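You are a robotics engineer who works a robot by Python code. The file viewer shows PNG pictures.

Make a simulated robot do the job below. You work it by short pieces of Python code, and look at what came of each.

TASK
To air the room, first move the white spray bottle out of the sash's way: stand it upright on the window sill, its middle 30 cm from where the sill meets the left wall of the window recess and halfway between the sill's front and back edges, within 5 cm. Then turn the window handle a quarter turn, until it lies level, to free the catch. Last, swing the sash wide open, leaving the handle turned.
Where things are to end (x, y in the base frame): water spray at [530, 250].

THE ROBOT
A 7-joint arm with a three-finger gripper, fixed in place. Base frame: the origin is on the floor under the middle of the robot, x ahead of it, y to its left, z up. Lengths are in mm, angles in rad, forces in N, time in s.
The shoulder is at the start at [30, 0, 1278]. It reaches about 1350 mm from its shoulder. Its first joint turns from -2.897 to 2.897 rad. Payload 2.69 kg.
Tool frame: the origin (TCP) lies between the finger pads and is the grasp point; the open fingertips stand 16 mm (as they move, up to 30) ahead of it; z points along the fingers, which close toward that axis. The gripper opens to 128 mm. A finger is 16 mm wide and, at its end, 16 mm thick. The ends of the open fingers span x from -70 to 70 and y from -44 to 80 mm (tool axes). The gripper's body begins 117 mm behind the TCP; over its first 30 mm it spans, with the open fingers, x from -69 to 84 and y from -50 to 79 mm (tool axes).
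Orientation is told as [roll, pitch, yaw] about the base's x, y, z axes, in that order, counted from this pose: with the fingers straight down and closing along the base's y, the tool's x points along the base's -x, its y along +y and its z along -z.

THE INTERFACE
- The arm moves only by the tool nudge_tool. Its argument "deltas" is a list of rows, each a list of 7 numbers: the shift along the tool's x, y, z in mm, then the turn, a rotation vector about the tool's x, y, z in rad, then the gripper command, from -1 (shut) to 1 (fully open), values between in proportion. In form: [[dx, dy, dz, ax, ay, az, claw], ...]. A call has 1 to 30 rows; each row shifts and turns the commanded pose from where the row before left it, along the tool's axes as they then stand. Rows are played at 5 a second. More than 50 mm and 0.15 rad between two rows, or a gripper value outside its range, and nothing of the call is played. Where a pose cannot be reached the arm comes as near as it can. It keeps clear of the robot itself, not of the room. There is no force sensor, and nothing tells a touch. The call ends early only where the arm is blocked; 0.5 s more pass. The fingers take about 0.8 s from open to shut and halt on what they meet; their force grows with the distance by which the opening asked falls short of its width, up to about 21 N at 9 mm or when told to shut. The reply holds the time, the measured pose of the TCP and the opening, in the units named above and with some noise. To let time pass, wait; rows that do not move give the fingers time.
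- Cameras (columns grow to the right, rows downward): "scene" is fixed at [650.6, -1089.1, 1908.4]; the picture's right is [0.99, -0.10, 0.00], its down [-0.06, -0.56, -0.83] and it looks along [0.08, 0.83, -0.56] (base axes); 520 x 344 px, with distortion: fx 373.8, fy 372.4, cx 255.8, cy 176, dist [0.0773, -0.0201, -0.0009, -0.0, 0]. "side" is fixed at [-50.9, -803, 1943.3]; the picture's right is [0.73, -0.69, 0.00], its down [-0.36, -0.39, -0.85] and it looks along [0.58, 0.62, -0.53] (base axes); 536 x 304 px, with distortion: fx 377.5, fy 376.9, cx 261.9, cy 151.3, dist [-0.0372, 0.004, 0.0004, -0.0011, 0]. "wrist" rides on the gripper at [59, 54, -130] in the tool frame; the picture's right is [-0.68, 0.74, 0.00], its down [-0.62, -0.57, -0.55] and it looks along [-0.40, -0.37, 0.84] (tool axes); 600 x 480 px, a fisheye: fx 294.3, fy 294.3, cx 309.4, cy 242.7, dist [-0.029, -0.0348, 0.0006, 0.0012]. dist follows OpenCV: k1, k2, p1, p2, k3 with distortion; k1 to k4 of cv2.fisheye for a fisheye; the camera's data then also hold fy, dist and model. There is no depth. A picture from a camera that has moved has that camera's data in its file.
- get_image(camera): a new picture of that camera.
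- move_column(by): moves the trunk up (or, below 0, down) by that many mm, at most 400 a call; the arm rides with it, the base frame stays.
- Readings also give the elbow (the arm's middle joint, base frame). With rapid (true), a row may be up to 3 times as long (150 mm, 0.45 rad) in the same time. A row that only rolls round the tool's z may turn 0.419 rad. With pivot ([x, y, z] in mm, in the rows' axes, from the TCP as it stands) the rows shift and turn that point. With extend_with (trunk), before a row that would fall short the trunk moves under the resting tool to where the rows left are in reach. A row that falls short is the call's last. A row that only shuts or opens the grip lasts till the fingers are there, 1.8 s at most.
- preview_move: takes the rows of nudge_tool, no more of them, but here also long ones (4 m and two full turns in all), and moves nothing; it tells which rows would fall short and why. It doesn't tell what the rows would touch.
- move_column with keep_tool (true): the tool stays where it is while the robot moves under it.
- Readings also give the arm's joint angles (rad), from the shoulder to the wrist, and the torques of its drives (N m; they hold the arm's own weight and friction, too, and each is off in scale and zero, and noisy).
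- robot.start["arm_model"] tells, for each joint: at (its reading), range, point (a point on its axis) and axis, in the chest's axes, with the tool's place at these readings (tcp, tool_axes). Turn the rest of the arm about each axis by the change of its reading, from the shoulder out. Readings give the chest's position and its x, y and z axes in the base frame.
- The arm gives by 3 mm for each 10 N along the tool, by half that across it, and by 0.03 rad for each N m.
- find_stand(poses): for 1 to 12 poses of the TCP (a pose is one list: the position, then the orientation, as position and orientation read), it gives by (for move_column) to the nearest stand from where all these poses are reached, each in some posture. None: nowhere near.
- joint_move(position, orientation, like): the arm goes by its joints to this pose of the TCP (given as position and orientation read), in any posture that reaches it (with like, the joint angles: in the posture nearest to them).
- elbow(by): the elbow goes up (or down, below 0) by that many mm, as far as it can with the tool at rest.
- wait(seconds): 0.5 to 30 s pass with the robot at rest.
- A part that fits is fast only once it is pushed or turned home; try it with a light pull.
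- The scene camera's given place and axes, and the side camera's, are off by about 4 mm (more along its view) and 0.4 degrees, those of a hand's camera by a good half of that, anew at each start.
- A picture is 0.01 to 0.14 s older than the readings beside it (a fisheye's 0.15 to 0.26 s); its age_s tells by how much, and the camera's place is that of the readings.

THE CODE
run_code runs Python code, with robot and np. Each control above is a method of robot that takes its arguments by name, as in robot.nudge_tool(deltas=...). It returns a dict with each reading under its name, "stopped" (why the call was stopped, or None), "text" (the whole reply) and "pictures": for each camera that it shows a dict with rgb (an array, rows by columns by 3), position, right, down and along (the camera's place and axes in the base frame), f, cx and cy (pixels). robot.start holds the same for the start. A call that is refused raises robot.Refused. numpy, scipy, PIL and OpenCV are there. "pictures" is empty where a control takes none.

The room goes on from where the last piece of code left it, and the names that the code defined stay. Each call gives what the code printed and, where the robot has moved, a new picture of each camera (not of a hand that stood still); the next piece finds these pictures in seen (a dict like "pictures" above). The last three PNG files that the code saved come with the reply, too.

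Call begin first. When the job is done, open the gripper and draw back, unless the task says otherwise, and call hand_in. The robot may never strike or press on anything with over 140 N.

Request:
begin()

```text
The code runs in /workdir/runs/start0.
time_s: 0.0
position: [556.8, 11.7, 1575.9]
orientation: [-0.001, 0.001, -0.001]
width: 128.0
joint angles: [-0.023, -0.124, 0.145, 1.581, 0.0, 1.539, 0.023]
joint torques: [1.26, -19.56, -23.55, -19.58, -0.16, -0.14, -0.08]
elbow: [46.1, 0.0, 1825.7]
trunk travel left (down, up): [-225.0, 125.0]
chest position: [-0.0, -0.1, 1278.1]
chest axes: [[1.0, 0.0002, -0.0001], [-0.0002, 1.0, 0.0], [0.0001, 0.0, 1.0]]
at 0 s; pictures: scene, wrist, side
```

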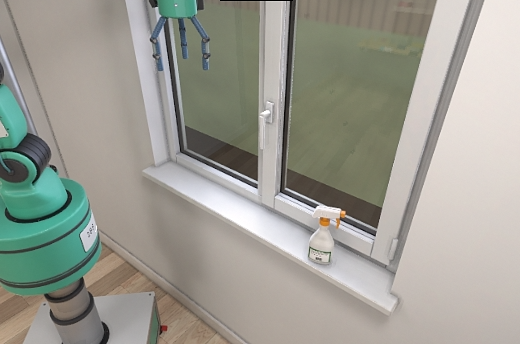

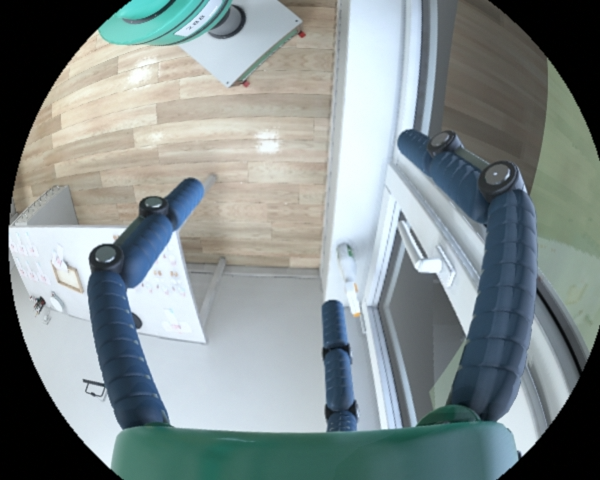

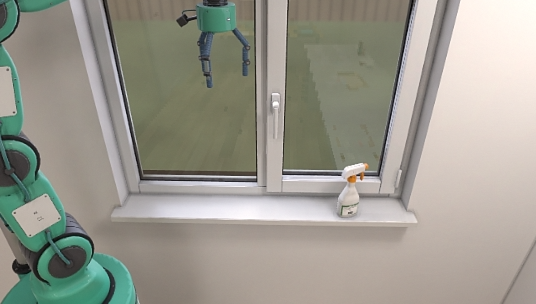

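```python
from PIL import Image
import cv2, json
s=robot.start
print({k:v for k,v in s.items() if k!='pictures'})
for k,p in s['pictures'].items():
    print(k,{a:b for a,b in p.items() if a!='rgb'})
    Image.fromarray(p['rgb']).resize((p['rgb'].shape[1]*3,p['rgb'].shape[0]*3),Image.LANCZOS).save(k+'0.png')
```

```text
{'stopped': None, 'text': 'time_s: 0.0\nposition: [556.8, 11.7, 1575.9]\norientation: [-0.001, 0.001, -0.001]\nwidth: 128.0\njoint angles: [-0.023, -0.124, 0.145, 1.581, 0.0, 1.539, 0.023]\njoint torques: [1.26, -19.56, -23.55, -19.58, -0.16, -0.14, -0.08]\nelbow: [46.1, 0.0, 1825.7]\ntrunk travel left (down, up): [-225.0, 125.0]\nchest position: [-0.0, -0.1, 1278.1]\nchest axes: [[1.0, 0.0002, -0.0001], [-0.0002, 1.0, 0.0], [0.0001, 0.0, 1.0]]', 'time_s': 0.0, 'position': [556.8, 11.7, 1575.9], 'orientation': [-0.001, 0.001, -0.001], 'width': 128.0, 'joint angles': [-0.023, -0.124, 0.145, 1.581, 0.0, 1.539, 0.023], 'joint torques': [1.26, -19.56, -23.55, -19.58, -0.16, -0.14, -0.08], 'elbow': [46.1, 0.0, 1825.7], 'trunk travel left (down, up)': [-225.0, 125.0], 'chest position': [-0.0, -0.1, 1278.1], 'chest axes': [[1.0, 0.0002, -0.0001], [-0.0002, 1.0, 0.0], [0.0001, 0.0, 1.0]], 'arm_model': {'at': [-0.02339, -0.12427, 0.14486, 1.58127, 0.0, 1.53955, 0.02321], 'range': [[-2.86234, 2.86234], [-1.46608, 2.05949], [-0.45379, 1.65806], [0.03491, 2.56563], [-2.86234, 2.86234], [-2.00713, 2.00713], [-3.00197, 3.00197]], 'point': [[29.9, 0.0, -177.7], [29.9, 0.0, 0.3], [-4.2, -0.8, 273.7], [46.4, 0.3, 548.4], [210.5, 4.2, 588.3], [556.2, 12.3, 577.5], [556.2, 12.3, 507.5]], 'axis': [[0.0001, 0.0, -1.0], [-0.0234, 0.9997, 0.0], [-0.0234, 0.9997, 0.0], [-0.0234, 0.9997, 0.0], [0.9992, 0.0234, -0.0312], [-0.0234, 0.9997, 0.0], [0.0, 0.0, -1.0]], 'slides': [False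, False, False, False, False, False, False], 'tcp': [556.3, 12.3, 297.5], 'tool_axes': [[-1.0, -0.0002, 0.0], [-0.0002, 1.0, 0.0], [0.0, 0.0, -1.0]]}}
scene {'position': array([  650.6, -1089.1,  1908.4]), 'right': array([ 0.9948, -0.1022,  0.    ]), 'down': array([-0.057 , -0.555 , -0.8299]), 'along': array([ 0.0848,  0.8255, -0.5579]), 'f': 373.8, 'cx': 255.8, 'cy': 176.0, 'fy': 372.4, 'dist': array([ 0.0773, -0.0201, -0.0009, -0.    ,  0.    ]), 'model': 'radial', 'age_s': 0.044}
wrist {'position': array([ 496.6,   66.1, 1705.4]), 'right': array([0.6755, 0.7375, 0.0008]), 'down': array([ 0.6164, -0.5652,  0.5483]), 'along': array([ 0.4047, -0.3699, -0.8363]), 'f': 294.3, 'cx': 309.4, 'cy': 242.7, 'fy': 294.3, 'dist': array([-0.029 , -0.0348,  0.0006,  0.0012]), 'model': 'fisheye', 'age_s': 0.198}
side {'position': array([ -50.9, -803. , 1943.3]), 'right': array([ 0.7261, -0.6876,  0.    ]), 'down': array([-0.3647, -0.3851, -0.8477]), 'along': array([ 0.5829,  0.6155, -0.5304]), 'f': 377.5, 'cx': 261.9, 'cy': 151.3, 'fy': 376.9, 'dist': array([-0.0372,  0.004 ,  0.0004, -0.0011,  0.    ]), 'model': 'radial', 'age_s': 0.045}
at 0 s; pictures: scene0.png, wrist0.png, side0.png
```

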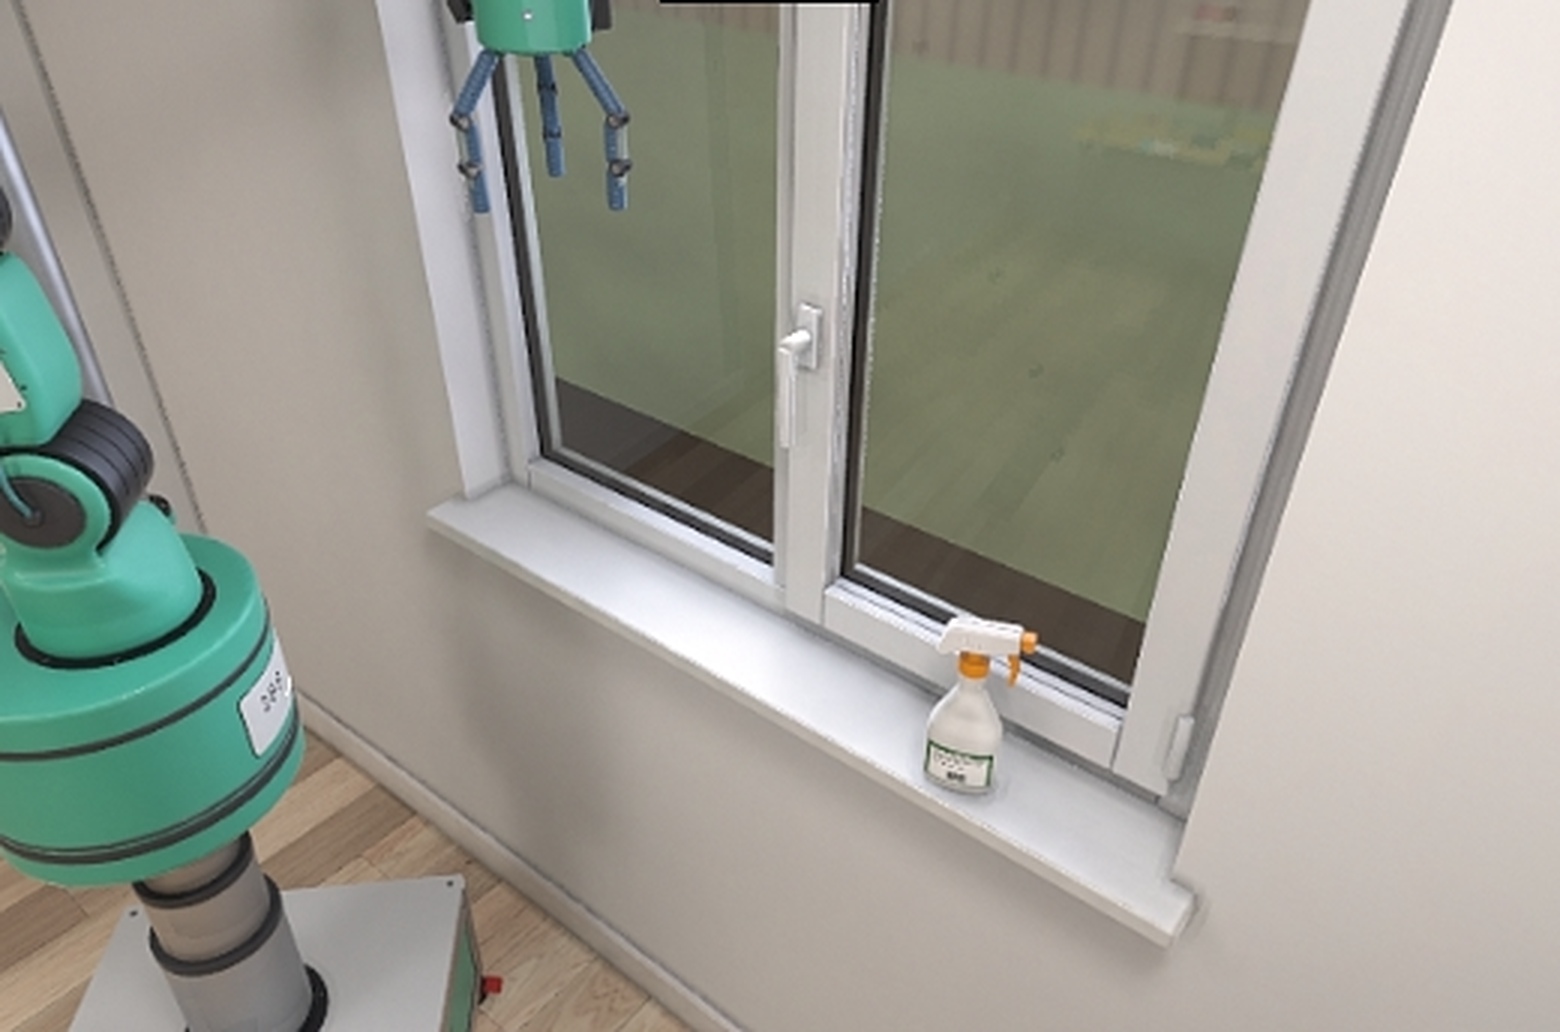

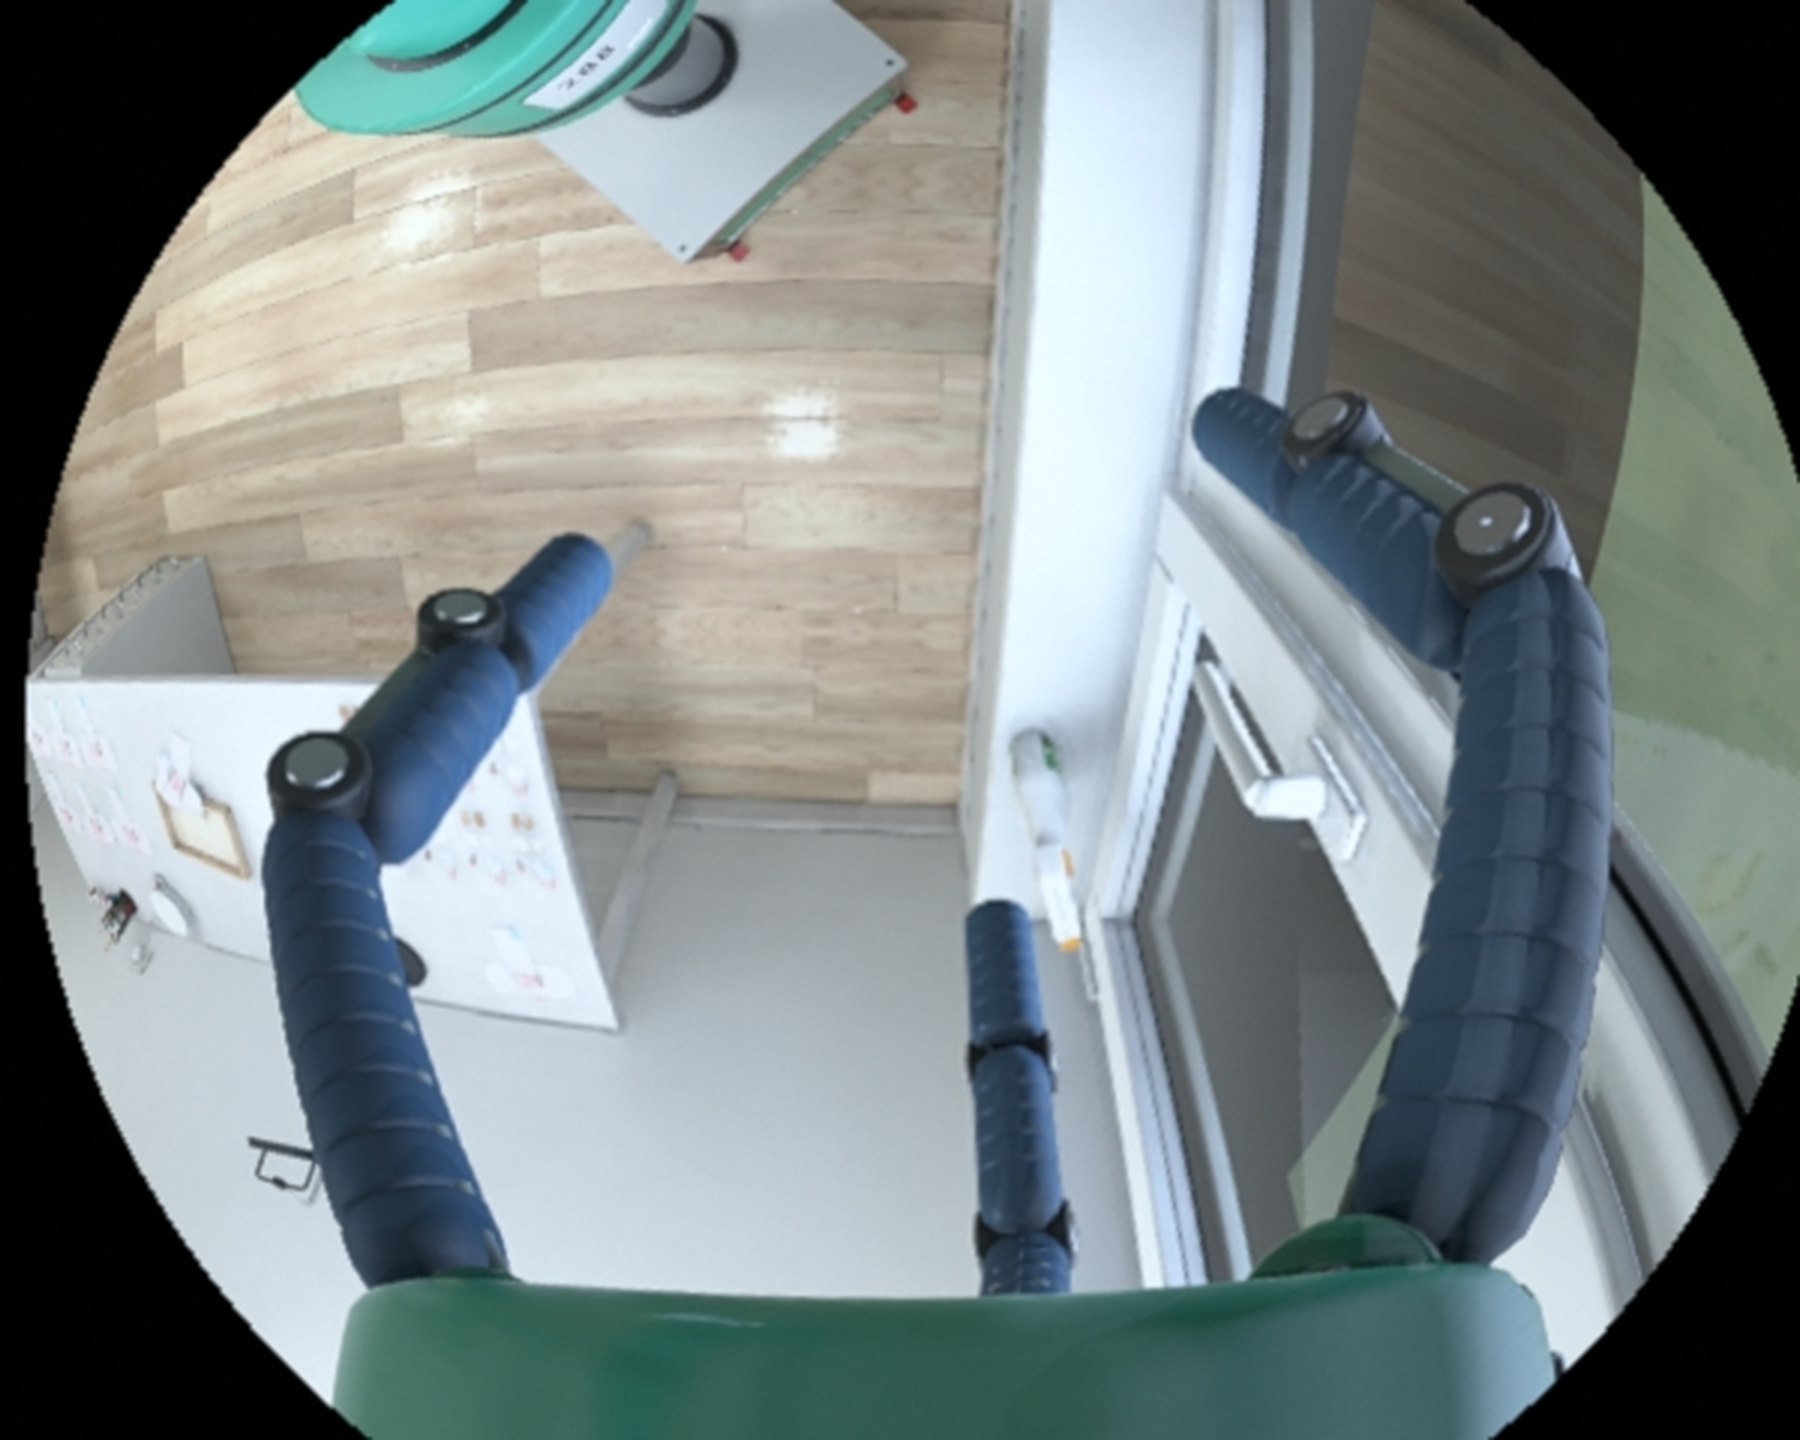

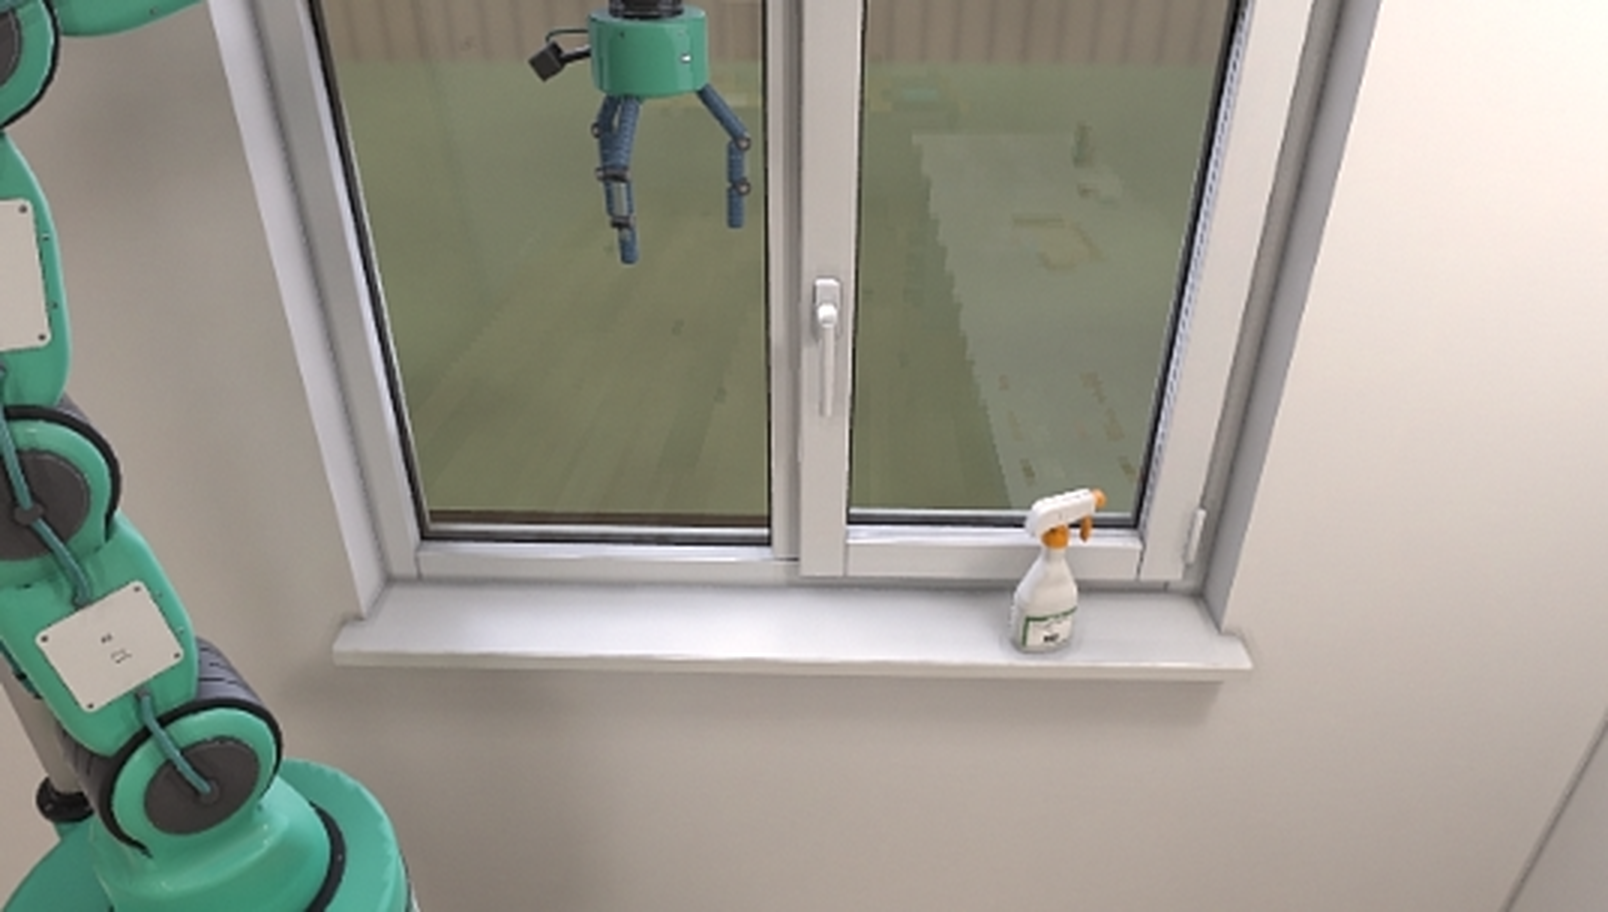

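```python
from scipy.spatial.transform import Rotation as Rot
np.set_printoptions(precision=3,suppress=True,linewidth=150)
def Kof(p): return np.array([[p['f'],0,p['cx']],[0,p.get('fy',p['f']),p['cy']],[0,0,1.]])
def Rof(p):
    M=np.array([p['right'],p['down'],p['along']],float)
    u,_,vt=np.linalg.svd(M); return u@vt
def ray(p,u,v):
    pt=np.array([[[u,v]]],float)
    if p['model']=='fisheye':
        x=(u-p['cx'])/p['f'];y=(v-p['cy'])/p['fy'];td=np.hypot(x,y);th=td;k=p['dist']
        for i in range(30):
            f=th*(1+k[0]*th**2+k[1]*th**4+k[2]*th**6+k[3]*th**8)-td
            df=1+3*k[0]*th**2+5*k[1]*th**4+7*k[2]*th**6+9*k[3]*th**8
            th-=f/df
        d=np.array([x/max(td,1e-9)*np.sin(th),y/max(td,1e-9)*np.sin(th),np.cos(th)])
    else:
        q=cv2.undistortPoints(pt,Kof(p),np.array(p['dist'],float))[0,0]; d=np.array([q[0],q[1],1.])
    d=Rof(p).T@d
    return np.array(p['position'],float),d/np.linalg.norm(d)
def proj(p,X):
    X=np.atleast_2d(np.array(X,float)); c=(X-np.array(p['position']))@Rof(p).T
    if p['model']=='fisheye':
        r=np.hypot(c[:,0],c[:,1]);th=np.arctan2(r,c[:,2]);k=p['dist']
        td=th*(1+k[0]*th**2+k[1]*th**4+k[2]*th**6+k[3]*th**8)
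        return np.stack([p['cx']+p['f']*td*c[:,0]/r,p['cy']+p['fy']*td*c[:,1]/r],1)
    q,_=cv2.projectPoints(c.reshape(-1,1,3),np.zeros(3),np.zeros(3),Kof(p),np.array(p['dist'],float))
    return q[:,0]
def tri(obs):
    A=np.zeros((3,3));b=np.zeros(3);rs=[ray(*o) for o in obs]
    for o,d in rs:
        M=np.eye(3)-np.outer(d,d);A+=M;b+=M@o
    X=np.linalg.solve(A,b)
    return X,[round(float(np.linalg.norm(np.cross(X-o,d))),1) for o,d in rs]
def onplane(p,u,v,P0,n):
    o,d=ray(p,u,v);return o+d*(np.dot(np.array(P0)-o,n)/np.dot(d,n))
def s3(p,u,v,k=3): return (p,(u+.5)/k-.5,(v+.5)/k-.5)
P0=s['pictures'];sc,sd,wr=P0['scene'],P0['side'],P0['wrist']
pts={'sillFL':[(sc,428,514),(sd,334,648)],
'sillFR':[(sc,1171,932),(sd,1252,664)],
'recessLfront':[(sc,467,499),(sd,362,618)],
'recessLback':[(sc,512,480),(sd,389,580)],
'recessRfront':[(sc,1171,878),(sd,1223,632)],
'handle_tip':[(sc,786,446),(sd,827,416),(wr,1205,665)],
'handle_knee':[(sc,786,347),(sd,827,318),(wr,1262,800)],
'plate_top':[(sc,812,306),(sd,827,281),(wr,1355,840)],
'nozzle':[(sc,1034,642),(sd,1102,496),(wr,1071,946)],
'neck':[(sc,974,664),(sd,1055,537)],
'hinge_top':[(sc,1186,716),(sd,1199,510)],
'hinge_bot':[(sc,1173,778),(sd,1190,566)],
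'sashBL':[(sc,787,610),(sd,801,575)],
'sashBR':[(sc,1163,796),(sd,1181,581)],
}
T={}
for k,v in pts.items():
    T[k],e=tri([s3(*o) for o in v]);print(k,T[k],e)
```

```text
sillFL [281.062 395.729 965.206] [2.6, 2.6]
sillFR [1110.051 -434.225  964.726] [1.1, 1.1]
recessLfront [335.055 427.395 966.964] [4.4, 4.4]
recessLback [399.364 477.151 967.624] [4.3, 4.3]
recessRfront [1130.922 -380.374  973.113] [2.2, 2.2]
handle_tip [ 786.635   19.433 1267.7  ] [4.5, 6.3, 3.2]
handle_knee [ 784.046   16.099 1395.363] [1.6, 2.6, 2.0]
plate_top [ 813.663   45.11  1425.365] [4.6, 3.1, 2.5]
nozzle [1012.257 -235.485 1170.998] [3.0, 3.9, 1.9]
neck [ 957.007 -215.284 1127.606] [3.1, 3.1]
hinge_top [1148.879 -303.935 1120.283] [2.8, 2.8]
hinge_bot [1151.224 -307.417 1033.233] [4.9, 4.9]
sashBL [792.736  60.37  999.388] [1.9, 1.9]
sashBR [1148.967 -302.07  1003.744] [2.9, 2.9]
at 0 s; pictures: none, as the robot has not moved
```

```python
c45=np.sqrt(.5)
WB=np.array([[c45,c45,0],[-c45,c45,0],[0,0,1.]])  # columns a,n,z in base
def toW(X): return np.array(X,float)@WB
def toB(X): return np.array(X,float)@WB.T
R0=np.diag([-1.,1,-1])
def Rfrom(o): return Rot.from_euler('xyz',o).as_matrix()@R0
def ofrom(R): return Rot.from_matrix(R@R0.T).as_euler('xyz')
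def Rz(t): return Rot.from_rotvec([0,0,t]).as_matrix()
def Rax(ax,t): return Rot.from_rotvec(np.array(ax,float)/np.linalg.norm(ax)*t).as_matrix()
ST={'r':s,'claw':1.0}
def cur(): return np.array(ST['r']['position'],float),Rfrom(ST['r']['orientation'])
def rep(r=None):
    r=r or ST['r'];R=Rfrom(r['orientation'])
    print('t',r['time_s'],'W',toW(r['position']).round(1),'B',r['position'],'o',r['orientation'],'w',r['width'],'stop',r['stopped'])
    print('   q',r['joint angles'],'tq',r['joint torques'],'elbowW',toW(r['elbow']).round(0),'trunk',r['trunk travel left (down, up)'])
def mkrows(poses,claw=None,step=40,astep=0.12,start=None):
    p,R=start or cur();rows=[]
    cl=ST['claw'] if claw is None else claw
    for p1,R1 in poses:
        p1=np.array(p1,float)
        rv=Rot.from_matrix(R.T@R1).as_rotvec();n=max(1,int(np.ceil(max(np.linalg.norm(p1-p)/step,np.linalg.norm(rv)/astep)-1e-6)))
        dp=(p1-p)/n;dR=Rot.from_rotvec(rv/n).as_matrix()
        for i in range(n):
            rows.append([float(x) for x in list(R.T@dp)+list(rv/n)+[cl]]);R=R@dR
        p=p1;R=R1
    return rows
def play(rows,**kw):
    for i in range(0,len(rows),30):
        r=robot.nudge_tool(deltas=rows[i:i+30],**kw);ST['r']=r;ST['claw']=rows[i:i+30][-1][6]
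        if r['stopped']: print('STOPPED',r['text']);break
    return r
def go(pW,R=None,claw=None,step=40,astep=0.12,quiet=False):
    R=cur()[1] if R is None else R
    r=play(mkrows([(toB(pW),R)],claw,step,astep))
    if not quiet: rep()
    return r
def prev(poses):
    r=robot.preview_move(deltas=mkrows([(toB(p),R) for p,R in poses],step=1e4,astep=1.0));print(r['text']);return r
def pic(c): 
    r=robot.get_image(camera=c);return r['pictures'][c]
def save(p,name,k=2,box=None,marks=None,gamma=1):
    im=p['rgb']
    if gamma!=1: im=(255*(im/255.)**gamma).astype(np.uint8)
    x0,y0,x1,y1=box or (0,0,im.shape[1],im.shape[0])
    im=np.array(Image.fromarray(im[y0:y1,x0:x1]).resize(((x1-x0)*k,(y1-y0)*k),Image.BICUBIC))
    if marks is not None:
        for u,v in proj(p,toB(marks)):
            cv2.circle(im,(int(round((u-x0+.5)*k-.5)),int(round((v-y0+.5)*k-.5))),2,(255,0,0),-1)
    Image.fromarray(im).save(name+'.png')
for k in T: print(k,toW(T[k]).round(0))
print(toW([530,250,0]))
Rd=Rfrom([0,0,0])
prev([([640,400,1400],Rd)])
```

```text
sillFL [-81. 479. 965.]
sillFR [1092.  478.  965.]
recessLfront [-65. 539. 967.]
recessLback [-55. 620. 968.]
recessRfront [1069.  531.  973.]
handle_tip [ 542.  570. 1268.]
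handle_knee [ 543.  566. 1395.]
plate_top [ 543.  607. 1425.]
nozzle [ 882.  549. 1171.]
neck [ 829.  524. 1128.]
hinge_top [1027.  597. 1120.]
hinge_bot [1031.  597. 1033.]
sashBL [518. 603. 999.]
sashBR [1026.  599. 1004.]
[197.99  551.543   0.   ]
every row is in reach
at 0 s; pictures: scene, wrist, side
```

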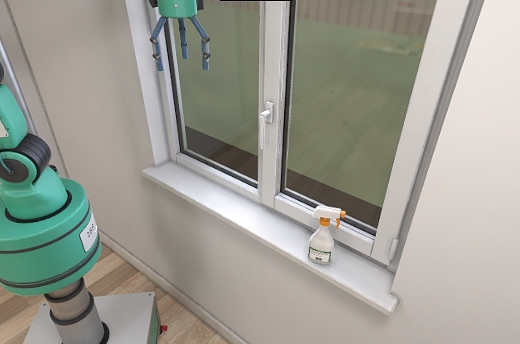

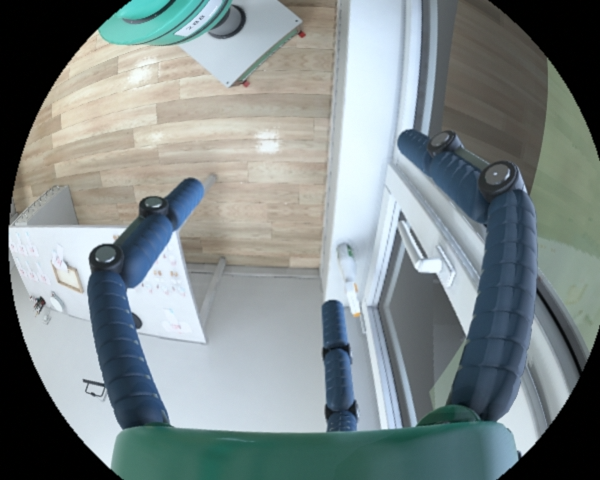

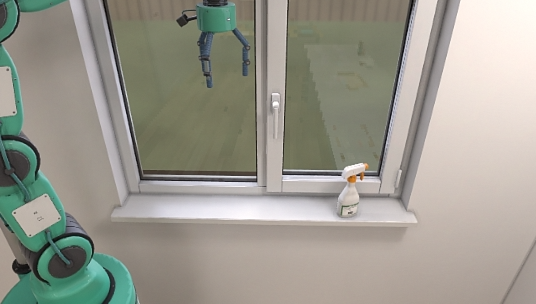

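```python
Ry90=Rfrom([0,0,np.pi/2])
prev([([385,390,1400],Ry90),([150,400,1250],Ry90)])
go([385,390,1400],Ry90)
V={}
V['a']=pic('wrist');save(V['a'],'a',2)
go([150,400,1250],Ry90)
V['b']=pic('wrist');save(V['b'],'b',2)
```

```text
every row is in reach
t 3.3 W [ 383.9  392.7 1398.5] B [549.1, 6.2, 1398.5] o [-0.001, -0.004, 1.571] w 128.0 stop None
   q [-0.009, -0.183, 0.3, 1.817, 0.003, 1.208, -1.564] tq [0.91, -20.5, -25.12, -18.42, -0.29, -0.18, -0.01] elbowW [  44.   43. 1817.] trunk [-225.0, 125.0]
t 5.2 W [ 152.   400.4 1249.8] B [390.6, 175.6, 1249.8] o [-0.005, 0.003, 1.569] w 128.0 stop None
   q [-0.461, -0.361, 0.447, 2.147, -0.007, 0.906, -1.105] tq [0.54, -12.82, -22.14, -17.07, -0.44, -0.09, 0.1] elbowW [  11.   -5. 1810.] trunk [-225.0, 125.0]
at 5 s; pictures: scene, wrist, side, a.png, b.png
```

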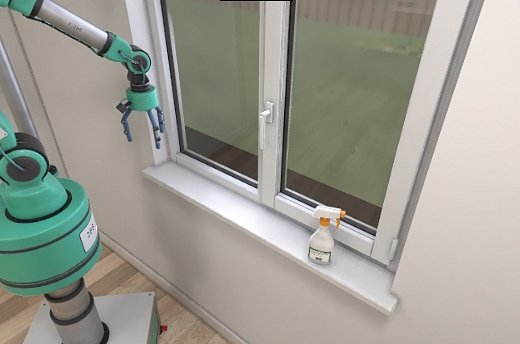

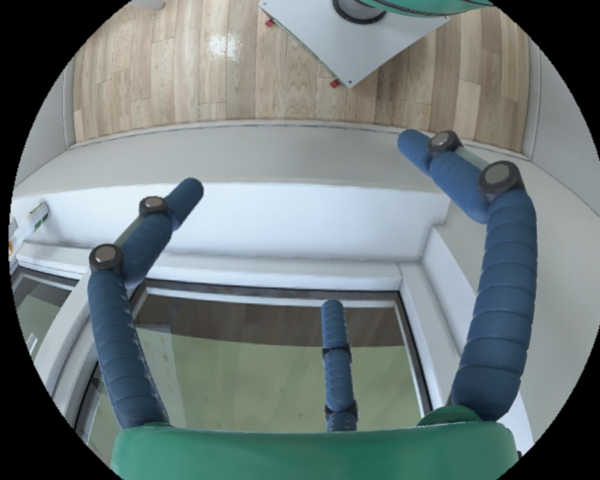

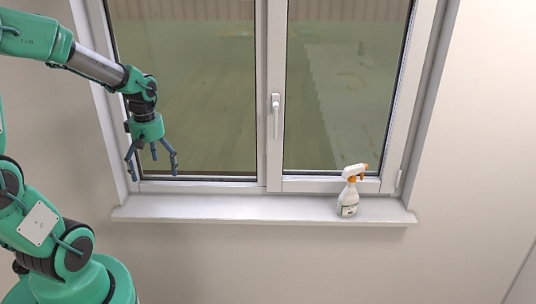

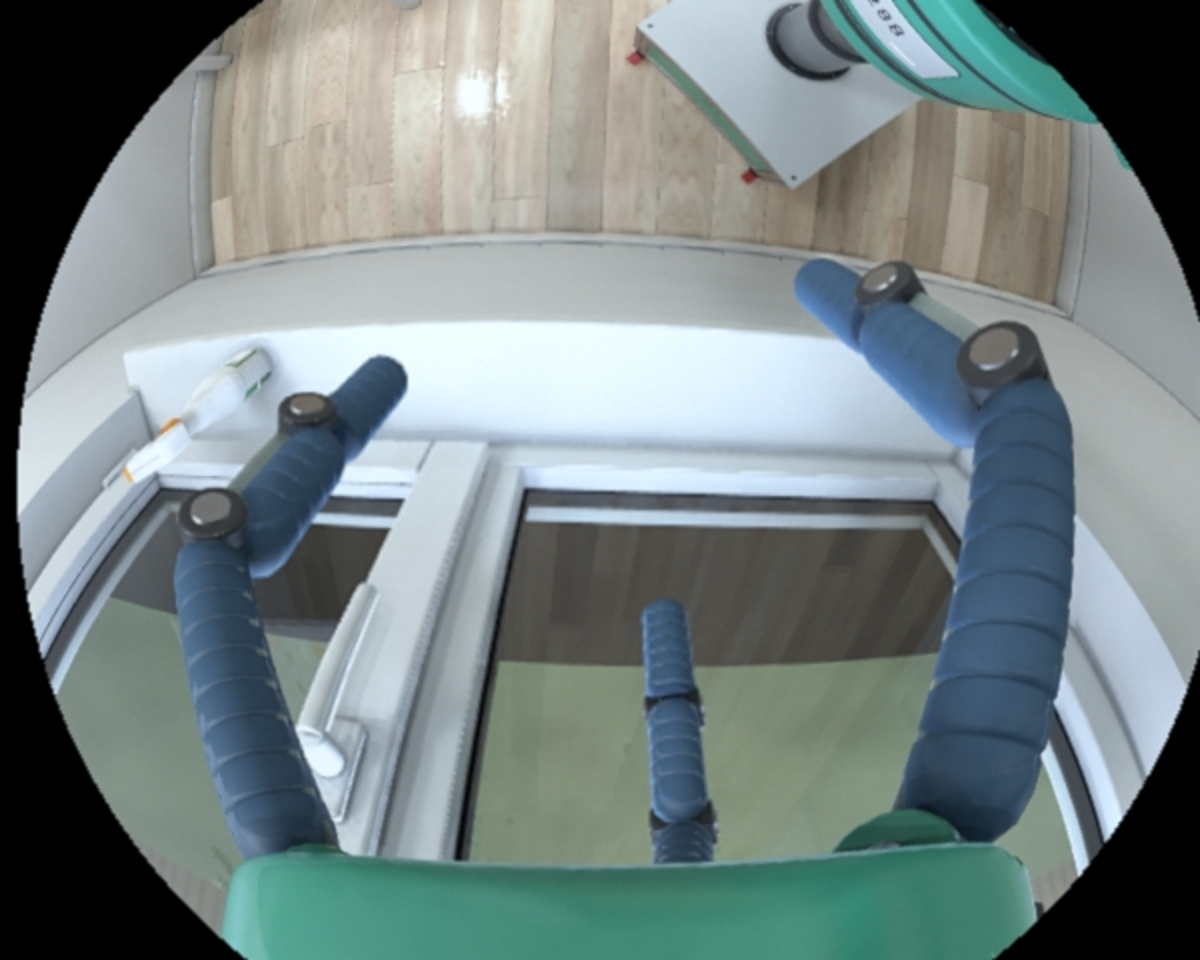

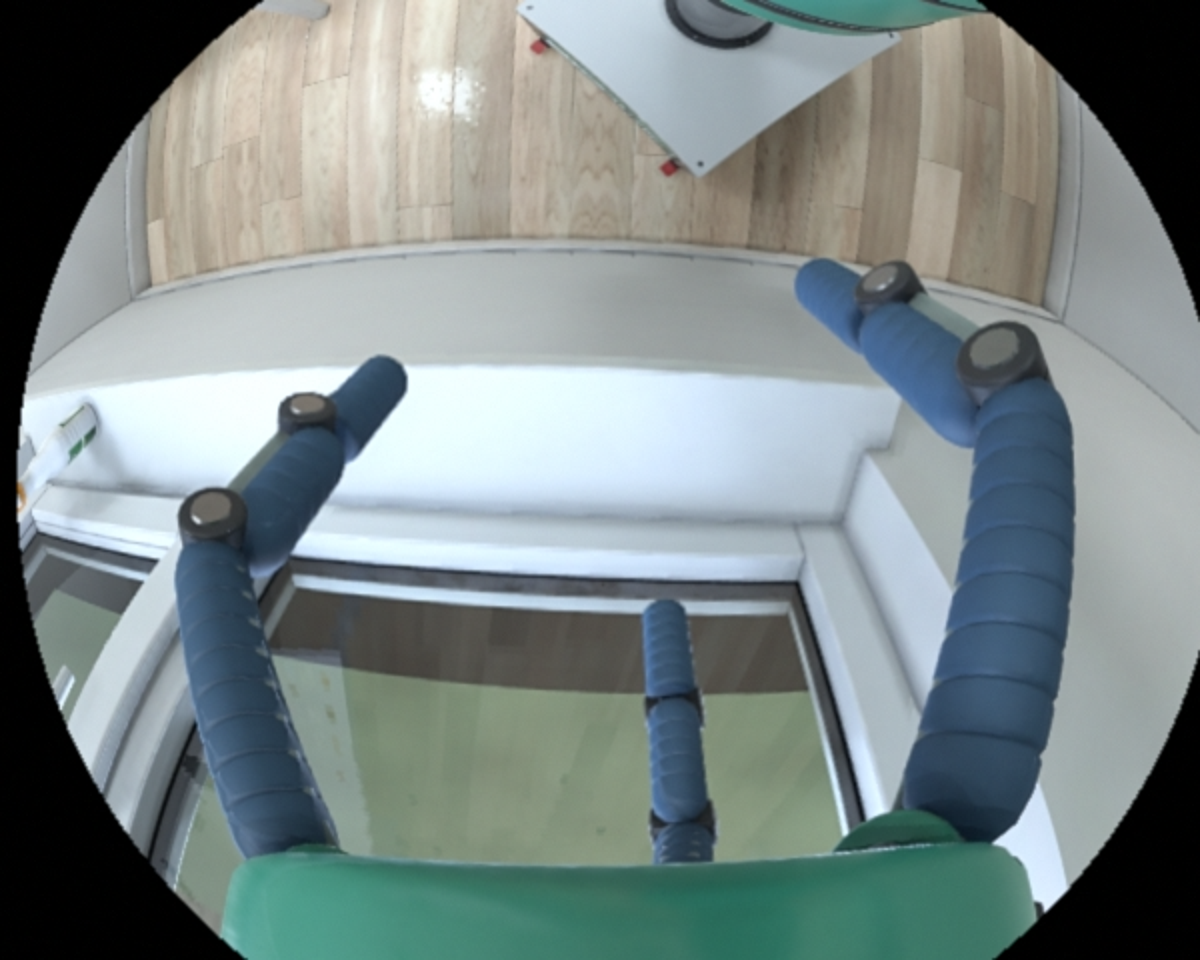

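```python
b=V['b']
for nm,(u,v),oth in [('recessLfront',(864,452),[(sc,467,499),(sd,362,618)]),('recessLback',(839,522),[(sc,512,480),(sd,389,580)])]:
    X,e=tri([s3(b,u,v,2)]+[s3(*o) for o in oth]);print(nm,toW(X),e, toW(onplane(*s3(b,u,v,2),[0,0,965],[0,0,1])))
for u,v in [(600,367),(450,366),(800,380),(600,517),(400,508),(889,446)]: print(toW(onplane(*s3(b,u,v,2),[0,0,965],[0,0,1])))
go([450,380,1300],Rfrom([0,0,0.9]))
V['c']=pic('wrist');save(V['c'],'c',2)
go([720,400,1230],Rfrom([0,0,0.6]))
V['d']=pic('wrist');save(V['d'],'d',2)
go([850,400,1200],Rfrom([0,0,1.57]))
V['e']=pic('wrist');save(V['e'],'e',2)
```

```text
recessLfront [-66.382 543.591 964.804] [4.4, 4.4, 5.5] [-64.174 547.478 965.   ]
recessLback [-57.206 621.623 966.242] [1.3, 4.0, 4.7] [-59.308 622.868 965.   ]
[164.748 485.314 965.   ]
[281.678 486.457 965.   ]
[  8.085 486.201 965.   ]
[161.387 625.129 965.   ]
[345.432 624.94  965.   ]
[-87.459 539.889 965.   ]
t 7.4 W [ 448.5  377.1 1297.9] B [583.8, -50.5, 1297.9] o [0.006, -0.003, 0.901] w 128.0 stop None
   q [0.094, -0.091, 0.389, 1.817, 0.005, 1.033, -0.998] tq [0.78, -22.52, -26.27, -17.1, -0.11, -0.05, -0.06] elbowW [  98.   84. 1805.] trunk [-225.0, 125.0]
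t 9.5 W [ 720.3  402.1 1231.6] B [793.6, -225.0, 1231.6] o [0.001, 0.006, 0.6] w 128.0 stop None
   q [0.286, 0.403, 0.325, 1.325, -0.003, 1.094, -0.885] tq [1.25, -41.23, -33.56, -18.99, -0.31, 0.07, 0.1] elbowW [ 306.  179. 1707.] trunk [-225.0, 125.0]
t 11.8 W [ 849.6  399.4 1200.8] B [883.2, -318.3, 1200.8] o [-0.002, 0.004, 1.574] w 128.0 stop None
   q [0.356, 0.682, 0.237, 1.023, -0.003, 1.197, -1.927] tq [1.8, -49.32, -35.25, -18.68, -0.21, -0.04, -0.04] elbowW [ 405.  196. 1622.] trunk [-225.0, 125.0]
at 12 s; pictures: scene, wrist, side, c.png, d.png, e.png
```

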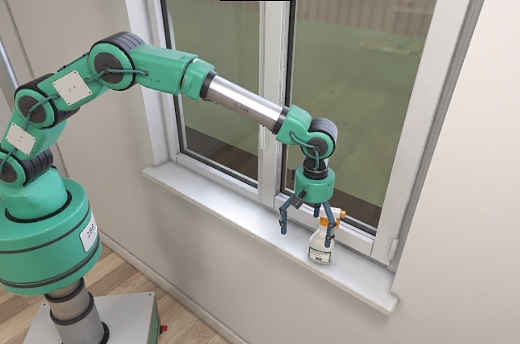

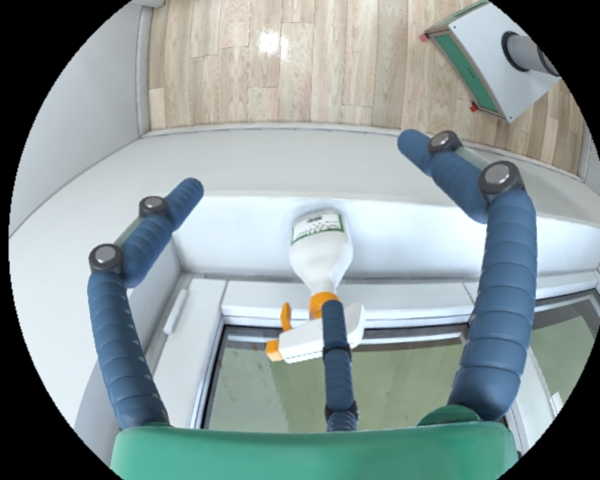

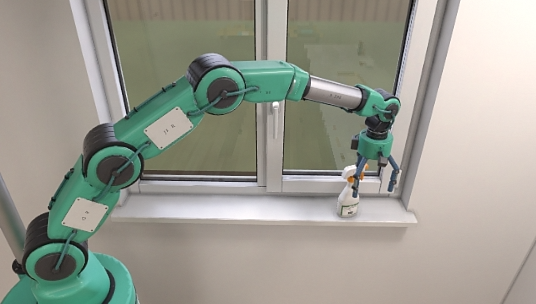

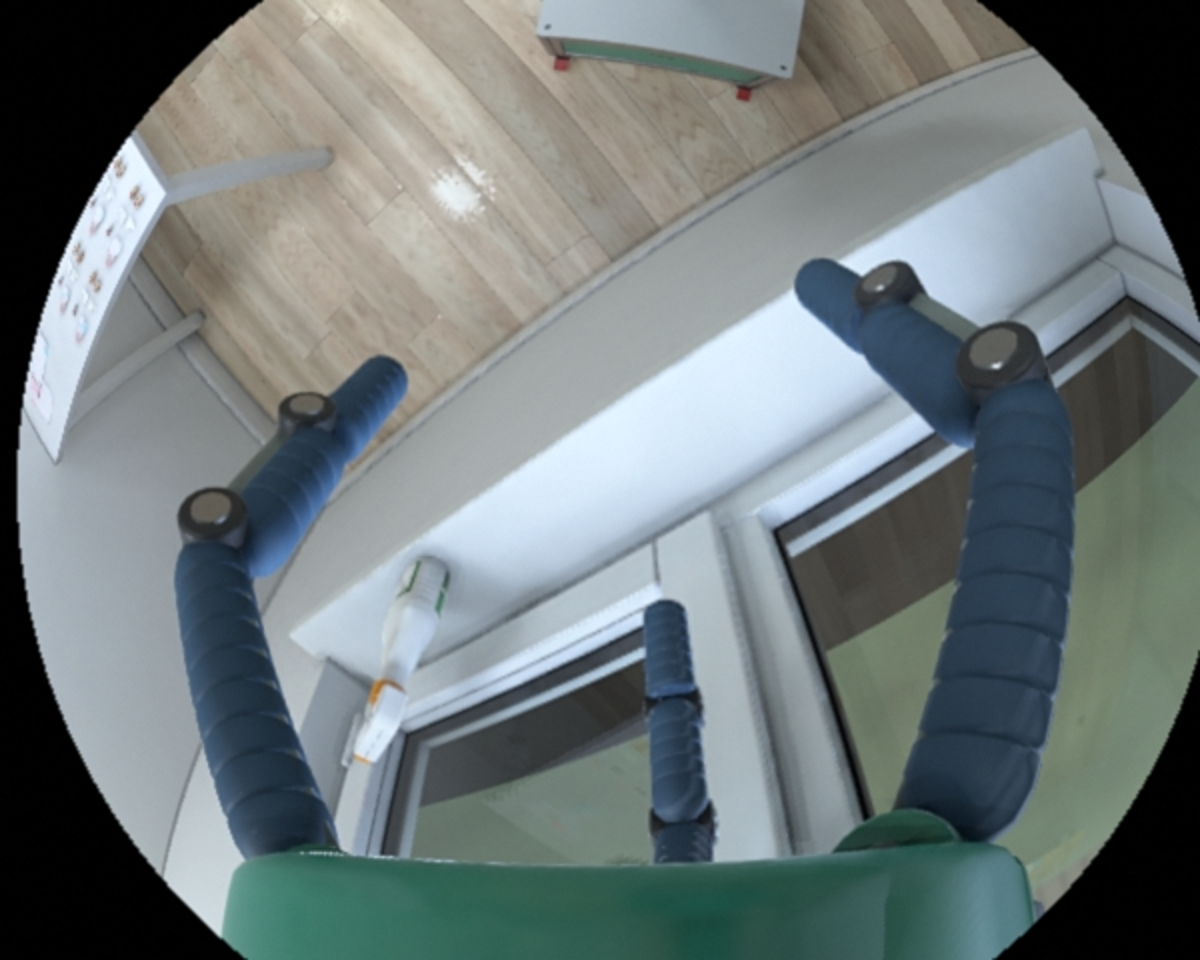

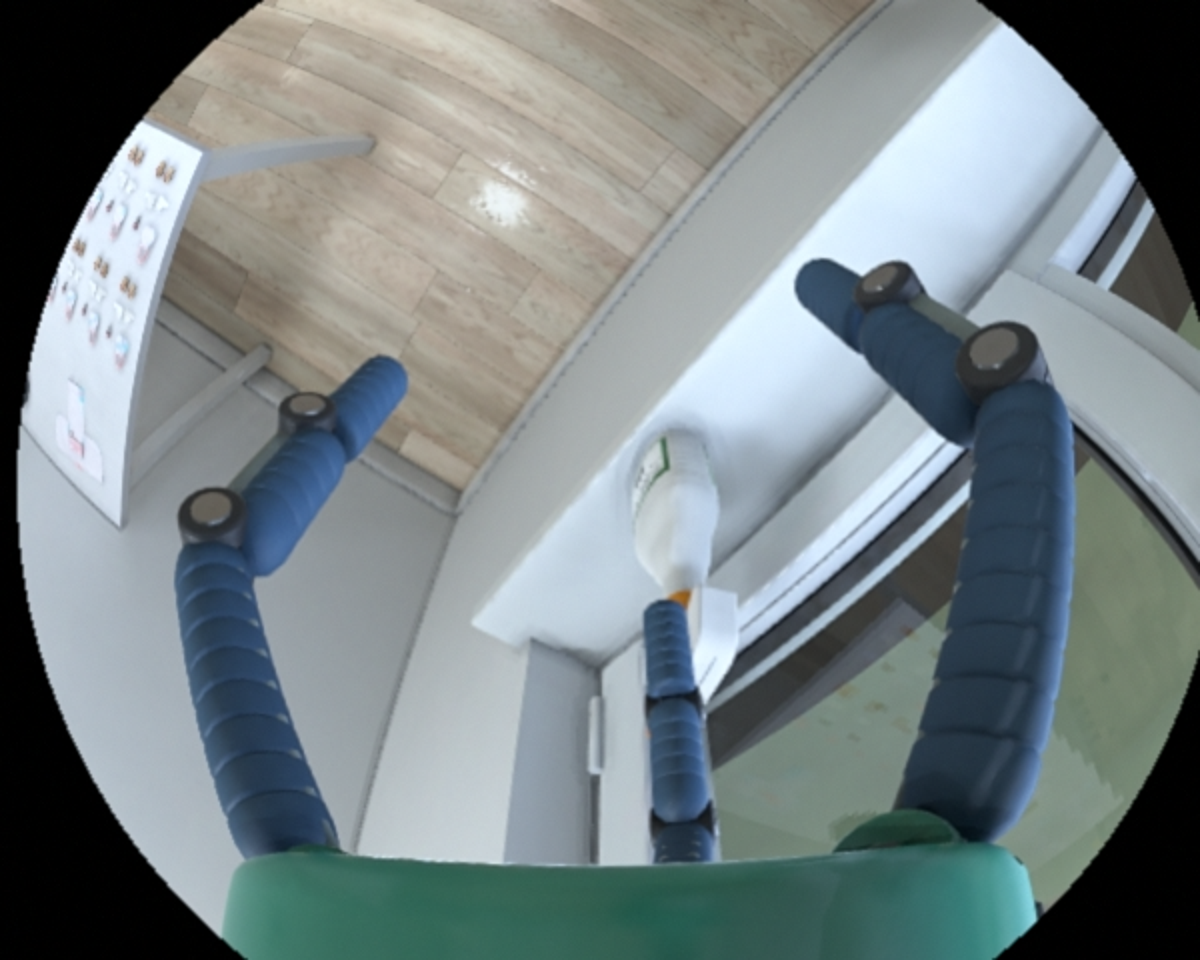

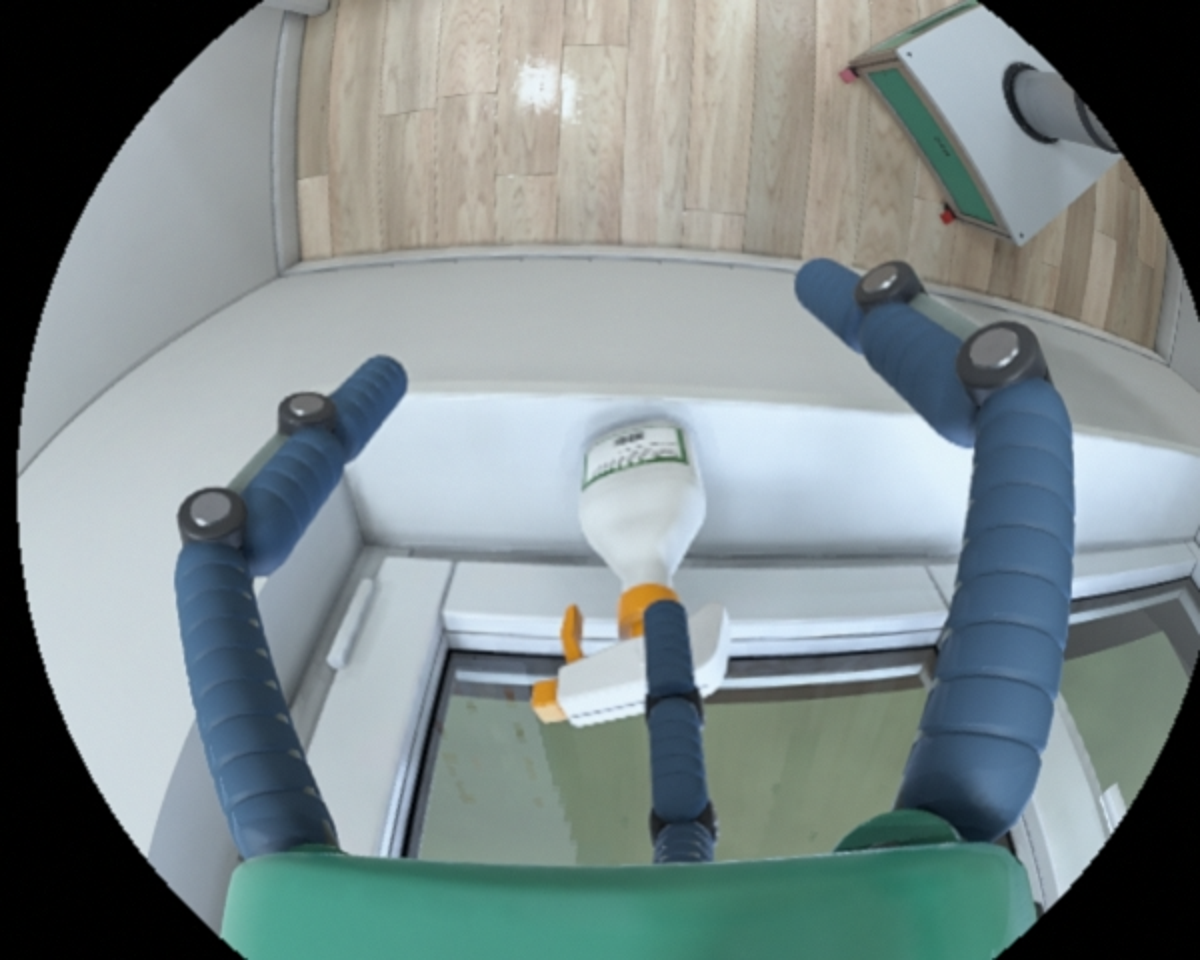

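```python
go([850,400,1290],Rfrom([0,0,1.57]))
go([880,470,1270],Rfrom([0,0,1.3]))
V['f']=pic('wrist')
go([830,500,1290],Rfrom([0,0,-0.35]))
V['g']=pic('wrist')
save(V['e'],'e',5,(240,190,400,380),gamma=1.8)
save(V['f'],'f',2,gamma=1.8);save(V['g'],'g',2,gamma=1.8)
```

```text
t 13.0 W [ 850.9  398.2 1290.1] B [883.2, -320.1, 1290.1] o [-0.004, 0.003, 1.569] w 128.0 stop None
   q [0.36, 0.663, 0.178, 0.969, -0.002, 1.328, -1.929] tq [1.38, -49.97, -36.3, -19.93, -0.22, -0.06, -0.03] elbowW [ 391.  188. 1644.] trunk [-225.0, 125.0]
t 14.8 W [ 879.   468.9 1270.9] B [953.1, -290.0, 1270.9] o [-0.003, -0.004, 1.296] w 128.0 stop None
   q [0.307, 0.848, 0.106, 0.764, 0.005, 1.421, -1.604] tq [1.67, -54.43, -36.78, -18.42, -0.09, -0.19, 0.05] elbowW [ 429.  235. 1581.] trunk [-225.0, 125.0]
t 18.0 W [ 832.   503.5 1289.6] B [944.3, -232.3, 1289.6] o [-0.003, 0.008, -0.354] w 128.0 stop None
   q [0.248, 0.768, 0.134, 0.84, -0.003, 1.41, 0.105] tq [1.3, -54.99, -37.21, -20.23, -0.18, -0.04, 0.0] elbowW [ 397.  242. 1614.] trunk [-225.0, 125.0]
at 18 s; pictures: scene, wrist, side, e.png, f.png, g.png
```

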